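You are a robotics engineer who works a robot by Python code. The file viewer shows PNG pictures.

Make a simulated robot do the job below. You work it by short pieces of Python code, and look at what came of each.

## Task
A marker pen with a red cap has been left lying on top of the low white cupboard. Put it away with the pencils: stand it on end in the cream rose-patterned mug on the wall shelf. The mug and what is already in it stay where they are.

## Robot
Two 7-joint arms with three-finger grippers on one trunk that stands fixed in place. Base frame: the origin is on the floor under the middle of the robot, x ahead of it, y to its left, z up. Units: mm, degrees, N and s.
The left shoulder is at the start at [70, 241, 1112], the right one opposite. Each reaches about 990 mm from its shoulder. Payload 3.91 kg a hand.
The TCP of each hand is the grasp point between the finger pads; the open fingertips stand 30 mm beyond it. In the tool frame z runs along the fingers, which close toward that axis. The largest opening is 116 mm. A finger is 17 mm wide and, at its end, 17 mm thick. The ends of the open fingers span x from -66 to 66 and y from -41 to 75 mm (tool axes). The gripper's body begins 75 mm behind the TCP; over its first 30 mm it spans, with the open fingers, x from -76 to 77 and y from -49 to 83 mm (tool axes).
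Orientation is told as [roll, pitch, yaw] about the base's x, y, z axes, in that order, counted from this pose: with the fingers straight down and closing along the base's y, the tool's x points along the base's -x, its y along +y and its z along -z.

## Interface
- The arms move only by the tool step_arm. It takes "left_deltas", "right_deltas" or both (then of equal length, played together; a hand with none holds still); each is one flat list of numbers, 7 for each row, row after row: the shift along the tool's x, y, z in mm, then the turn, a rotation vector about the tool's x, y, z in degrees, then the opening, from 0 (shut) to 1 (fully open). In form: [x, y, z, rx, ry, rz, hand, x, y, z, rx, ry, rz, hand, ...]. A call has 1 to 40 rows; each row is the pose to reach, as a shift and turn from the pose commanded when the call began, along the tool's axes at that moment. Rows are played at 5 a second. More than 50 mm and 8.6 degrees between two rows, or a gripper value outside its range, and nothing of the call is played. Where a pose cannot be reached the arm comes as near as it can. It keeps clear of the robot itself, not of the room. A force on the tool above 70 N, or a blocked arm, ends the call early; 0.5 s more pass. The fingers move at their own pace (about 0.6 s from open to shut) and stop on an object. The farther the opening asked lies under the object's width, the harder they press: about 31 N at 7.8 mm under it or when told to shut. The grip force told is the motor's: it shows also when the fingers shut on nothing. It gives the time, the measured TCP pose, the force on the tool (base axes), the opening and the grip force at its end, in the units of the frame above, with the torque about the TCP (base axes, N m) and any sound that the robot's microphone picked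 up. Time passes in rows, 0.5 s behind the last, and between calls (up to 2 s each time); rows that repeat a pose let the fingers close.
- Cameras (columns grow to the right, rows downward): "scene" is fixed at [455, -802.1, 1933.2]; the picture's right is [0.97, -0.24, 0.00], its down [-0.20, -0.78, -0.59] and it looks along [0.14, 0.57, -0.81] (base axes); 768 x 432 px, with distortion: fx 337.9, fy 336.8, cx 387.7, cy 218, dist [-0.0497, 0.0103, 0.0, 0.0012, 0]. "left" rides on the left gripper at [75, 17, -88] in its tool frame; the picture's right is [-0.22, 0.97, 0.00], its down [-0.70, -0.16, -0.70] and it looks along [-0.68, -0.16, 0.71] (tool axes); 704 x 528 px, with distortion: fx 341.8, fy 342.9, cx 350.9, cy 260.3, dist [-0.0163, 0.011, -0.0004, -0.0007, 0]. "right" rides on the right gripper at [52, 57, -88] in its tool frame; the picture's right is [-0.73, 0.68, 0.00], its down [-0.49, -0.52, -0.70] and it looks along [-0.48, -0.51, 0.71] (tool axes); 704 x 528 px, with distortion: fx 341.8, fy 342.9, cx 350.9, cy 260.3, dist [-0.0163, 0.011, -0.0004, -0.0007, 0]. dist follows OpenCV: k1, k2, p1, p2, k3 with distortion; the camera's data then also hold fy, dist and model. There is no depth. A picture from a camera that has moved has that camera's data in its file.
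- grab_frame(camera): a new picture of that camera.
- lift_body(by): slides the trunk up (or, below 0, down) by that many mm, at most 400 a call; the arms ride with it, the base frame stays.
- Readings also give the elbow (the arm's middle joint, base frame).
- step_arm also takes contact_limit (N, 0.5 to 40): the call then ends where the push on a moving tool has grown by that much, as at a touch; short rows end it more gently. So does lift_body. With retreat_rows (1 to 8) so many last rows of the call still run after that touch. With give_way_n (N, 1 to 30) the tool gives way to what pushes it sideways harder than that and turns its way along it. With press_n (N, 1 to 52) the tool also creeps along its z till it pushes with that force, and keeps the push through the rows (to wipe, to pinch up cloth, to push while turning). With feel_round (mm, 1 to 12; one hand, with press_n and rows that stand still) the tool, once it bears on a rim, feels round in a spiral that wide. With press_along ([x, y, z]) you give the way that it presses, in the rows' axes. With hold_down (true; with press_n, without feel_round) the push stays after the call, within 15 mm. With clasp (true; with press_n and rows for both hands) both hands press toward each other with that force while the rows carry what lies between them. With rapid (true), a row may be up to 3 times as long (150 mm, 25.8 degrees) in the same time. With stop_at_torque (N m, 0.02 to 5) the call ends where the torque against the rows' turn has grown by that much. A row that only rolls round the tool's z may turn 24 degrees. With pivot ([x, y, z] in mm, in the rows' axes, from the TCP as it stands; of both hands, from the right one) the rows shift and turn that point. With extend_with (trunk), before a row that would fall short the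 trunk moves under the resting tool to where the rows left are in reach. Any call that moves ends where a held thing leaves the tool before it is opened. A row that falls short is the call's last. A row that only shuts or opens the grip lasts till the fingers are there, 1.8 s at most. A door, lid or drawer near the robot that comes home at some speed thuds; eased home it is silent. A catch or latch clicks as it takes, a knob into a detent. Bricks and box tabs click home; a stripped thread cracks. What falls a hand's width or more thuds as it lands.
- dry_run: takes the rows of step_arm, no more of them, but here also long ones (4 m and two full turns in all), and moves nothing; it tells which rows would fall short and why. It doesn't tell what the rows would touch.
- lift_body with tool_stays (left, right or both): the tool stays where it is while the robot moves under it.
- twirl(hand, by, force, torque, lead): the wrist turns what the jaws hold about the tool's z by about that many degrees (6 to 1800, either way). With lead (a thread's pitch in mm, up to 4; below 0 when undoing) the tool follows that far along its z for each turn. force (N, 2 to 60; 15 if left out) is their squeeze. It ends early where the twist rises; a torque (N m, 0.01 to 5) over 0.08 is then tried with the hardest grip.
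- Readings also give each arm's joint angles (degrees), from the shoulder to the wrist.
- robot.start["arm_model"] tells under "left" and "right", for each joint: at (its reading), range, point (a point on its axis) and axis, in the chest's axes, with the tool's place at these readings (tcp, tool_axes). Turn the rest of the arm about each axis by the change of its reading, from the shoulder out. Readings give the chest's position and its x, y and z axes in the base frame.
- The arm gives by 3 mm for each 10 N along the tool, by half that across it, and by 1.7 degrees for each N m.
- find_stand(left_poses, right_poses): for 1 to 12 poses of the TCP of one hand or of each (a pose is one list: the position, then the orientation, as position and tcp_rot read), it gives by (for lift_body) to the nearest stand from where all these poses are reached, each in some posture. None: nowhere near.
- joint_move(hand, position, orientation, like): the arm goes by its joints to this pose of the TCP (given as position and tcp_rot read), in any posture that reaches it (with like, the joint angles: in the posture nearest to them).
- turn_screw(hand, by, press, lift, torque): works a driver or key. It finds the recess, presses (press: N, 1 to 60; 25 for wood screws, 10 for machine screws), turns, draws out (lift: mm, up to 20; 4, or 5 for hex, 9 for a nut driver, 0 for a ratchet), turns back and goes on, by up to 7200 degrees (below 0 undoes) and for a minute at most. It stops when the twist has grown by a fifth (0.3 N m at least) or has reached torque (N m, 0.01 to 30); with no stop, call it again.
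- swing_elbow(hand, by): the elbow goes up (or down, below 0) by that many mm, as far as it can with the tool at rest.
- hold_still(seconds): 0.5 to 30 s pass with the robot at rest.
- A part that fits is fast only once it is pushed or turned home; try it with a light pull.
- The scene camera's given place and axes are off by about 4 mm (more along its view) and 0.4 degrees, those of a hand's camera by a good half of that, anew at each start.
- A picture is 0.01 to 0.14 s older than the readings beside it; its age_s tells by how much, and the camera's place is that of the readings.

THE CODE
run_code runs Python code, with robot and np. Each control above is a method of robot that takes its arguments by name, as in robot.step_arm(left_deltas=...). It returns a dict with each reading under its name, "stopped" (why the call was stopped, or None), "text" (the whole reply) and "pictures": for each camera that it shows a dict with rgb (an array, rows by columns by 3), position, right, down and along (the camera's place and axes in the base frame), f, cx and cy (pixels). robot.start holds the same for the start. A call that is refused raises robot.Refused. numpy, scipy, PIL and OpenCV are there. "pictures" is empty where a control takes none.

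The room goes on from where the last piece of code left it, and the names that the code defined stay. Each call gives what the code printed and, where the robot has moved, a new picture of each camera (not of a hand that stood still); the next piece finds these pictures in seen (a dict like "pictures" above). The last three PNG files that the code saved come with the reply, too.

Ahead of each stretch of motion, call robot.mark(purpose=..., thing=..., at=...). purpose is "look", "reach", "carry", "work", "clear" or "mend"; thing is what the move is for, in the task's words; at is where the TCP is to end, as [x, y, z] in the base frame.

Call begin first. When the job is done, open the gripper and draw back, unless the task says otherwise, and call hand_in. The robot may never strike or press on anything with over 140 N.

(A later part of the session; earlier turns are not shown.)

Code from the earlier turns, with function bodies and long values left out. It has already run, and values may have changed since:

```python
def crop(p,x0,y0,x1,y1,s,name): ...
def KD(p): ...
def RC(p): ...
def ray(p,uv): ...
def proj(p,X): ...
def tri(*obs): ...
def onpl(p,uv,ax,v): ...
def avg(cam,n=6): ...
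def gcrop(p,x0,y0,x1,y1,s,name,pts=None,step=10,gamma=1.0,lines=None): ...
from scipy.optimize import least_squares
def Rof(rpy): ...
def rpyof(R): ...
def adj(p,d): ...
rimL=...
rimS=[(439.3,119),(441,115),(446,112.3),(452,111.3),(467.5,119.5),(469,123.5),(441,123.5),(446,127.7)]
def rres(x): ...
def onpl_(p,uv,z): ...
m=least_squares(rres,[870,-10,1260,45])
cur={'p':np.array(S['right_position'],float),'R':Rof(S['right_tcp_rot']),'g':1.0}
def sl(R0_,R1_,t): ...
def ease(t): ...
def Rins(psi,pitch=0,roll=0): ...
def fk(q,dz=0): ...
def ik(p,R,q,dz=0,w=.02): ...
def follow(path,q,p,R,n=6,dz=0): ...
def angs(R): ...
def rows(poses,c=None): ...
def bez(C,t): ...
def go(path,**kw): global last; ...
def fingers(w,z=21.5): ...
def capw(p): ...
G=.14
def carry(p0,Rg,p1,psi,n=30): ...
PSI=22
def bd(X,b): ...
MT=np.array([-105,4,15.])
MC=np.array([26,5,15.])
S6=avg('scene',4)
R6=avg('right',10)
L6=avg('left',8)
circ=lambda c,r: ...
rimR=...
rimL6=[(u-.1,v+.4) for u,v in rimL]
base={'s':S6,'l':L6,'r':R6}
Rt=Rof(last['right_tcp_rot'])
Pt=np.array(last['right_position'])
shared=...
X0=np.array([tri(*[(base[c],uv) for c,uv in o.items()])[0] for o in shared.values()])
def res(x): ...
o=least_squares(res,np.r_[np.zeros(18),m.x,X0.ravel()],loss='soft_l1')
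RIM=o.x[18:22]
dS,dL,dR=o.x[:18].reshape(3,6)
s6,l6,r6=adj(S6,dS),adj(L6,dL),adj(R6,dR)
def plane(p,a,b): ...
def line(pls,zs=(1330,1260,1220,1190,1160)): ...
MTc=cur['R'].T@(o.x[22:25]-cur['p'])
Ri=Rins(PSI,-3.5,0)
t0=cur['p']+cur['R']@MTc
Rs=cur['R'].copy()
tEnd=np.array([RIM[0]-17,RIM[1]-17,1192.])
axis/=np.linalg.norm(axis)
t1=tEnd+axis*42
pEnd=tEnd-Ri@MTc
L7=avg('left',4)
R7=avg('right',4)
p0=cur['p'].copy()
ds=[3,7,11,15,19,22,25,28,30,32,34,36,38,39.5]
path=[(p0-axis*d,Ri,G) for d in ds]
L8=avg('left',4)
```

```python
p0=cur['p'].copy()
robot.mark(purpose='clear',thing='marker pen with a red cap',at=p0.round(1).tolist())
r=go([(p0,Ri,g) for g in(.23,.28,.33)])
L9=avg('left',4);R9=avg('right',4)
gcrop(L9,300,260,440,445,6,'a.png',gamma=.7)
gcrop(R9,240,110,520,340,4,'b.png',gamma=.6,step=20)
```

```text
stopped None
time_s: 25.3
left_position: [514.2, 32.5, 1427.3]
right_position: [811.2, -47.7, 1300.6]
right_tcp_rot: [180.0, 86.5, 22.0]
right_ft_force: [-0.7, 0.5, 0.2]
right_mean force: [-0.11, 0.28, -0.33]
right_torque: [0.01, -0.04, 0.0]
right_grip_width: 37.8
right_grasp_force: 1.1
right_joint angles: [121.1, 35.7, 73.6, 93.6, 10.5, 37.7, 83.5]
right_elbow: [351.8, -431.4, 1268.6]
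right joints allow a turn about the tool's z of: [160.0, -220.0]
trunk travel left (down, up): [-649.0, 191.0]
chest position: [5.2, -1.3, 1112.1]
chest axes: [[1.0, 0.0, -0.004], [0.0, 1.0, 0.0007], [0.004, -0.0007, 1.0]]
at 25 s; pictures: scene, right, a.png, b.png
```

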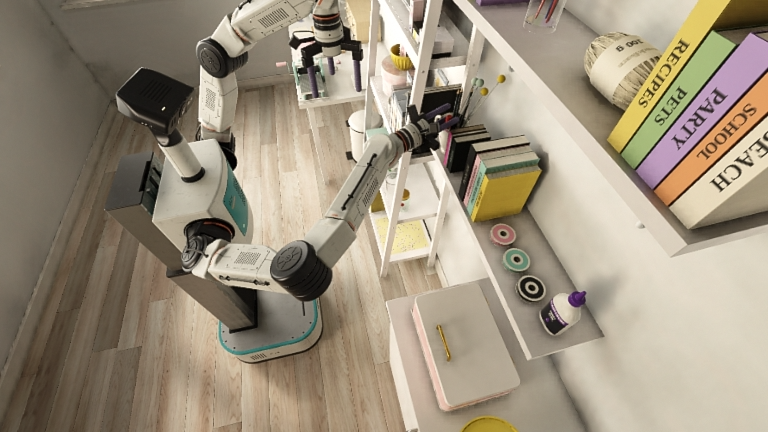

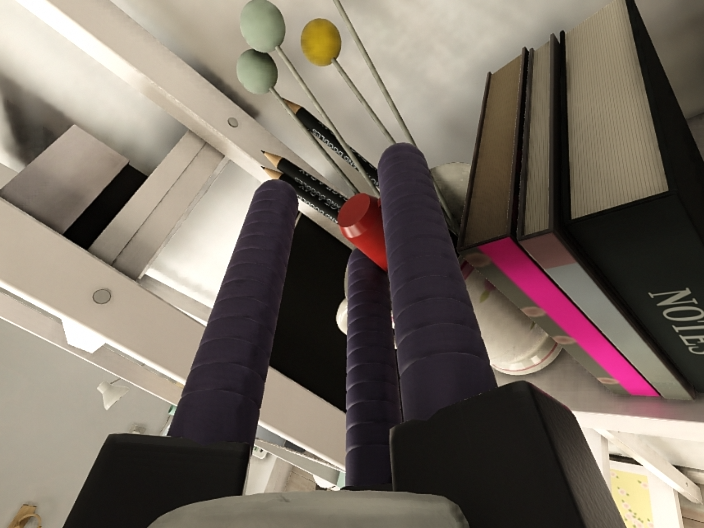

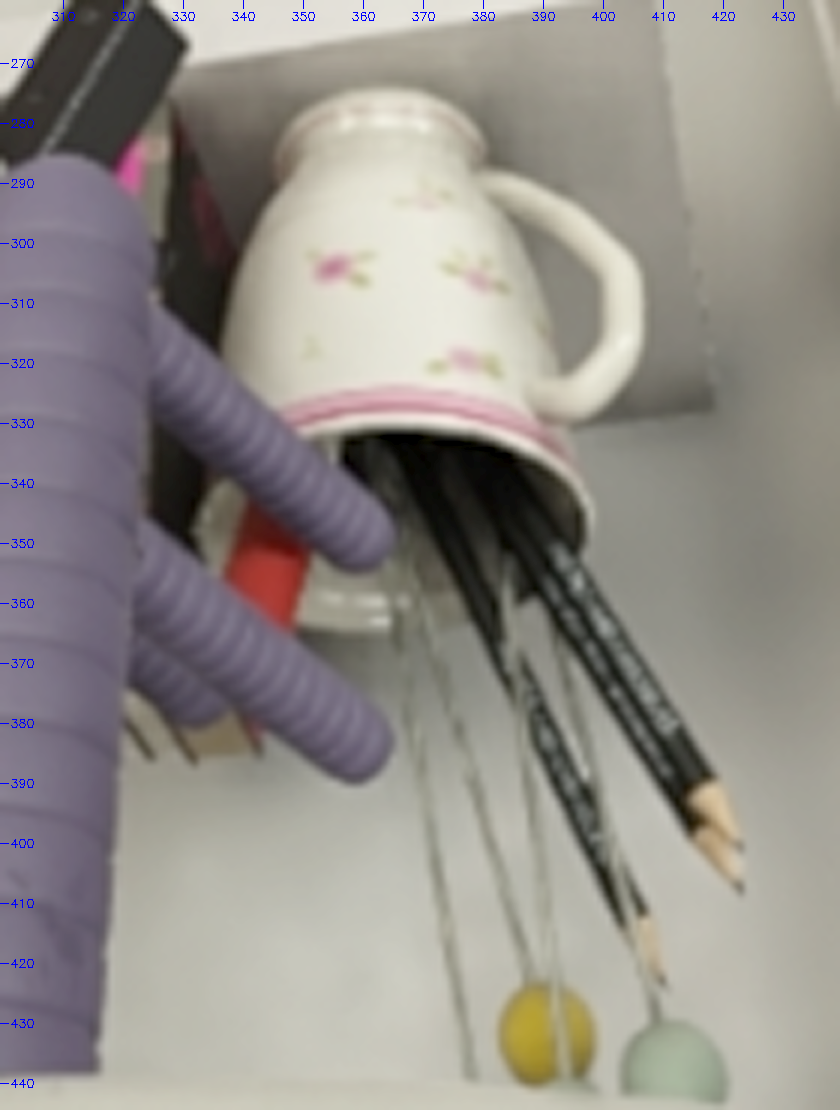

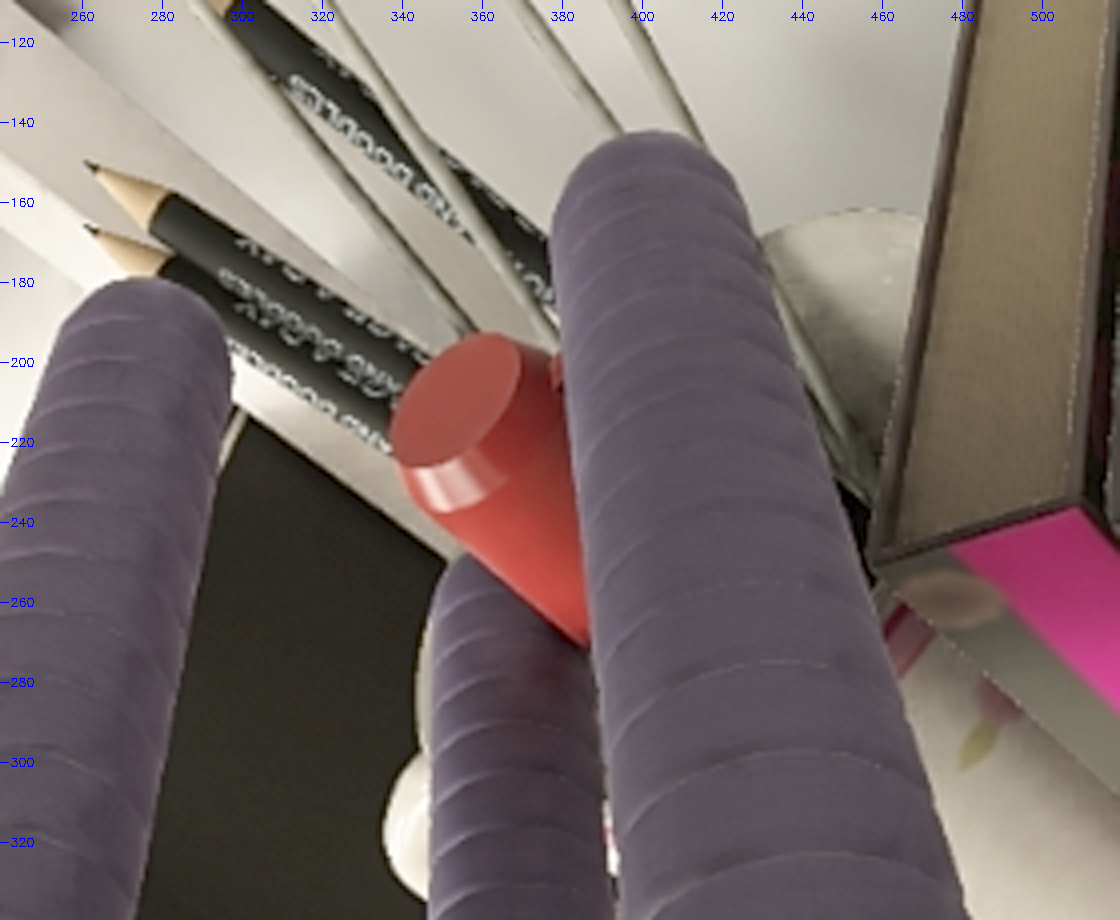

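```python
p0=cur['p'].copy();h=np.array([np.cos(np.radians(PSI)),np.sin(np.radians(PSI)),0])
steps=[(1,3,.38),(5,6,.43),(14,8,.44),(28,10,.45),(48,12,.48),(74,14,.56),(98,16,.64),(114,17,.70),(120,18,.72)]
path=[(p0-h*b+[0,0,u],Ri,g) for b,u,g in steps]
print(robot.dry_run(right_deltas=rows(path))['text'])
robot.mark(purpose='clear',thing='marker pen with a red cap',at=path[-1][0].round(1).tolist())
r=go(path)
LA=avg('left',5);RA=avg('right',5);SA=avg('scene',5)
gcrop(LA,300,260,440,445,6,'a.png',gamma=.7)
gcrop(RA,230,20,480,290,4,'b.png',gamma=.6,step=20)
gcrop(SA,420,60,520,170,10,'c.png',gamma=.7)
```

```text
every row is in reach
stopped None
time_s: 27.8
left_position: [514.1, 32.1, 1427.2]
right_position: [700.6, -93.3, 1318.0]
right_tcp_rot: [-178.3, 86.7, 23.8]
right_ft_force: [-0.2, -0.3, -0.7]
right_torque: [-0.04, 0.0, 0.0]
right_grip_width: 84.3
right_grasp_force: 0.1
right_joint angles: [130.7, 49.6, 71.8, 114.5, 14.1, 45.7, 78.9]
right_elbow: [275.7, -505.0, 1276.4]
right joints allow a turn about the tool's z of: [150.0, -330.0]
trunk travel left (down, up): [-649.0, 191.0]
chest position: [5.0, -1.6, 1111.6]
chest axes: [[1.0, 0.0, -0.0036], [0.0, 1.0, 0.0011], [0.0036, -0.0011, 1.0]]
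at 28 s; pictures: scene, right, a.png, b.png, c.png
```

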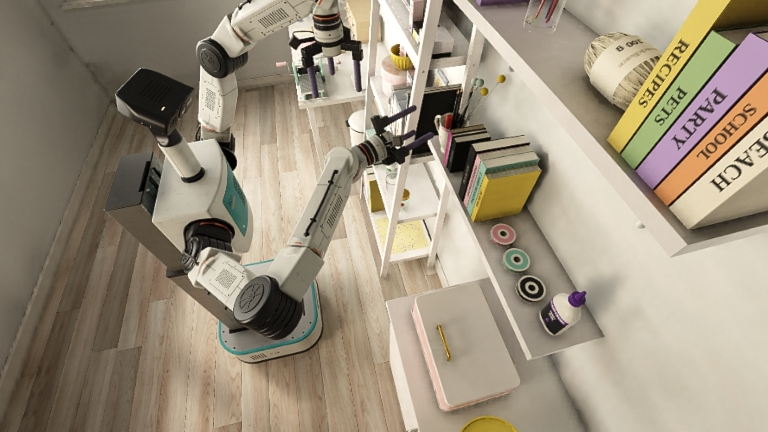

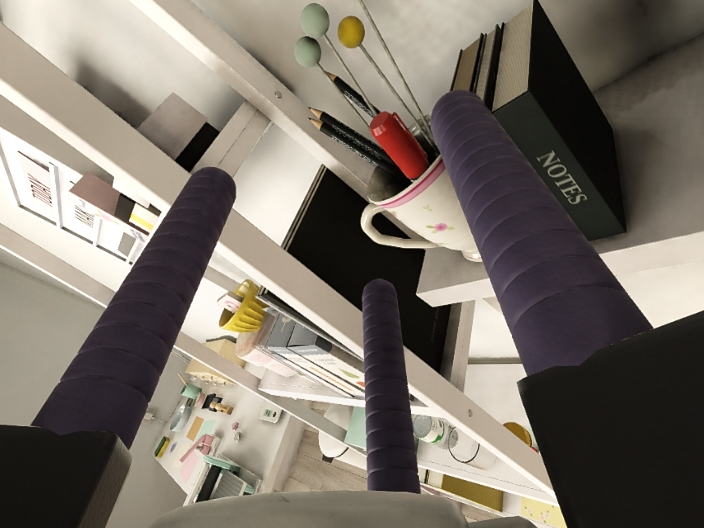

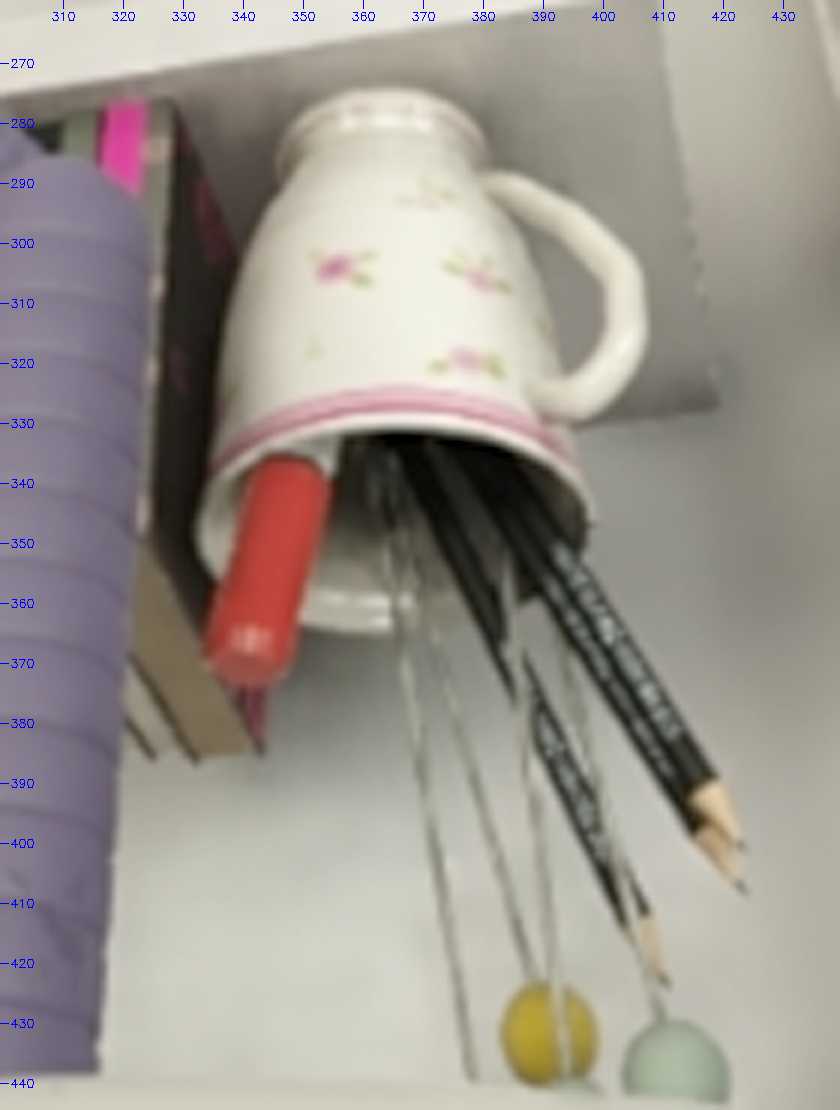

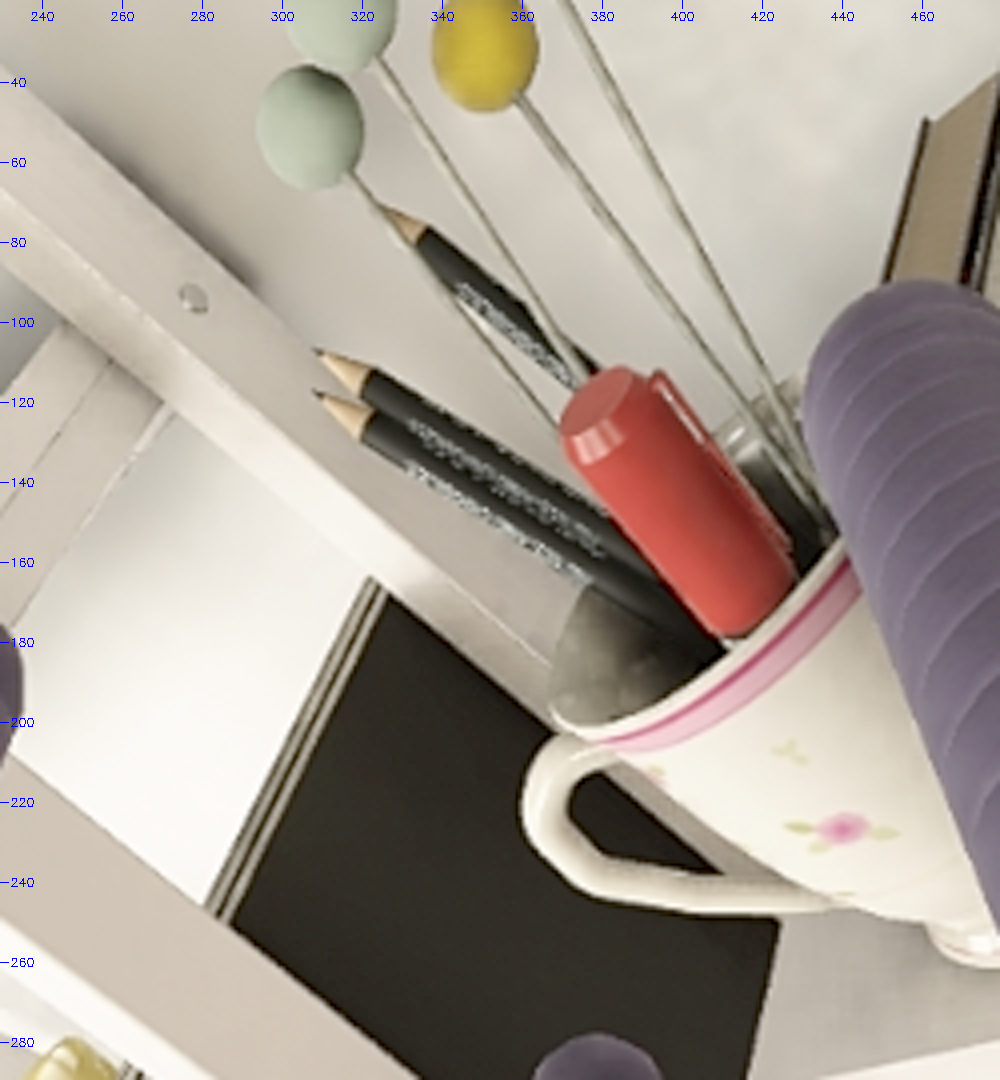

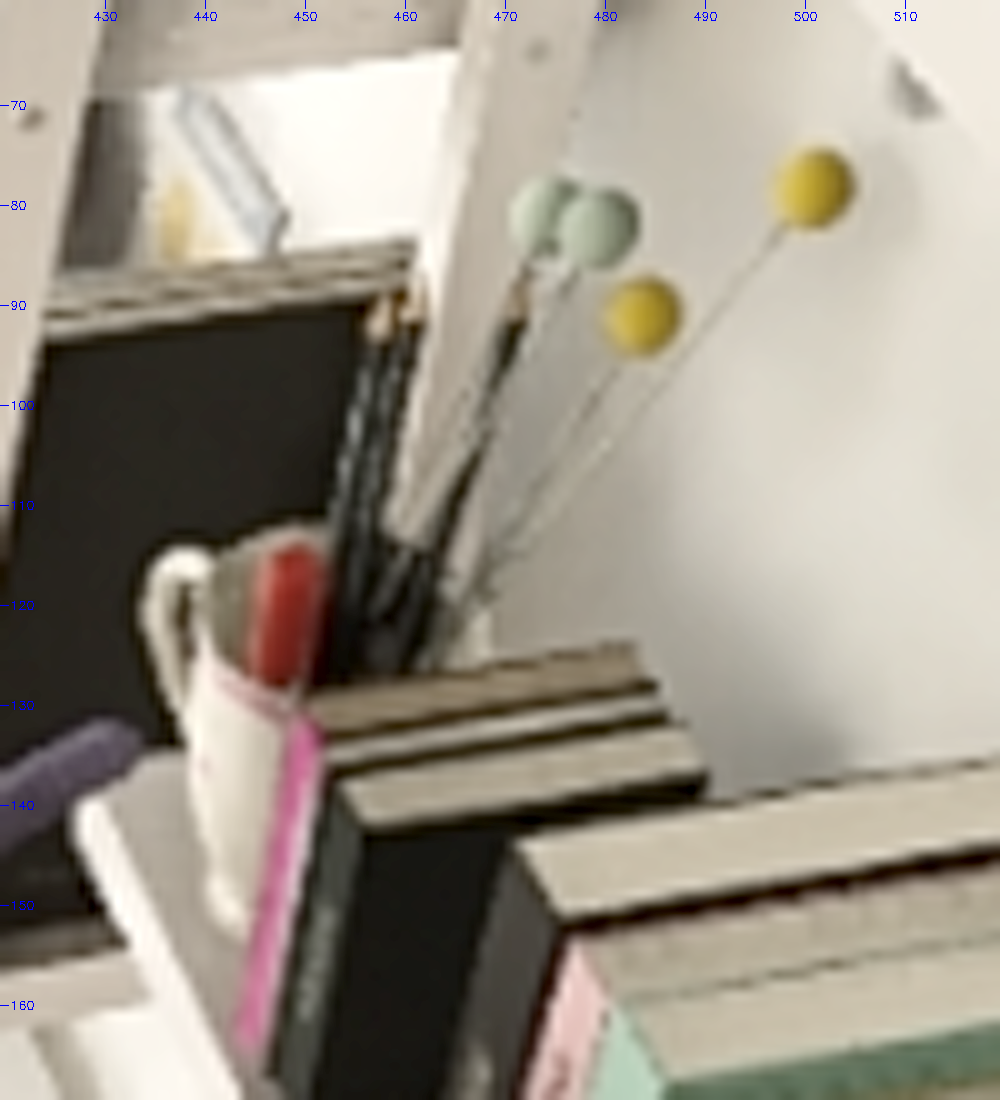

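```python
la,ra,sa=adj(LA,dL),adj(RA,dR),adj(SA,dS)
A,e=tri((la,(340.5,369.5)),(ra,(379.3,119.3)),(sa,(448.8,115.7)));B,e2=tri((la,(347.8,338.5)),(ra,(418.5,168.5)))
d=(A-B)/np.linalg.norm(A-B);print(A,e,B,e2,'lean',np.degrees(np.arccos(d[2])),'tail rel. rim centre',A-134*d-RIM[:3])
print('mug image change',np.abs(LA['rgb'][272:325,340:410].astype(float)-L6['rgb'][272:325,340:410]).mean())
```

```text
[ 819.3  -50.9 1307.1] [0.2, 0.5, 0.4] [ 824.   -42.8 1260.5] [0.5, 0.5] lean 11.362919614958995 tail rel. rim centre [-19.00793299  -3.60040862 -86.59978249]
mug image change 6.68418688230009
at 28 s; pictures: none, as the robot has not moved
```

Request:
hand_in()

```text
Handed in.
```

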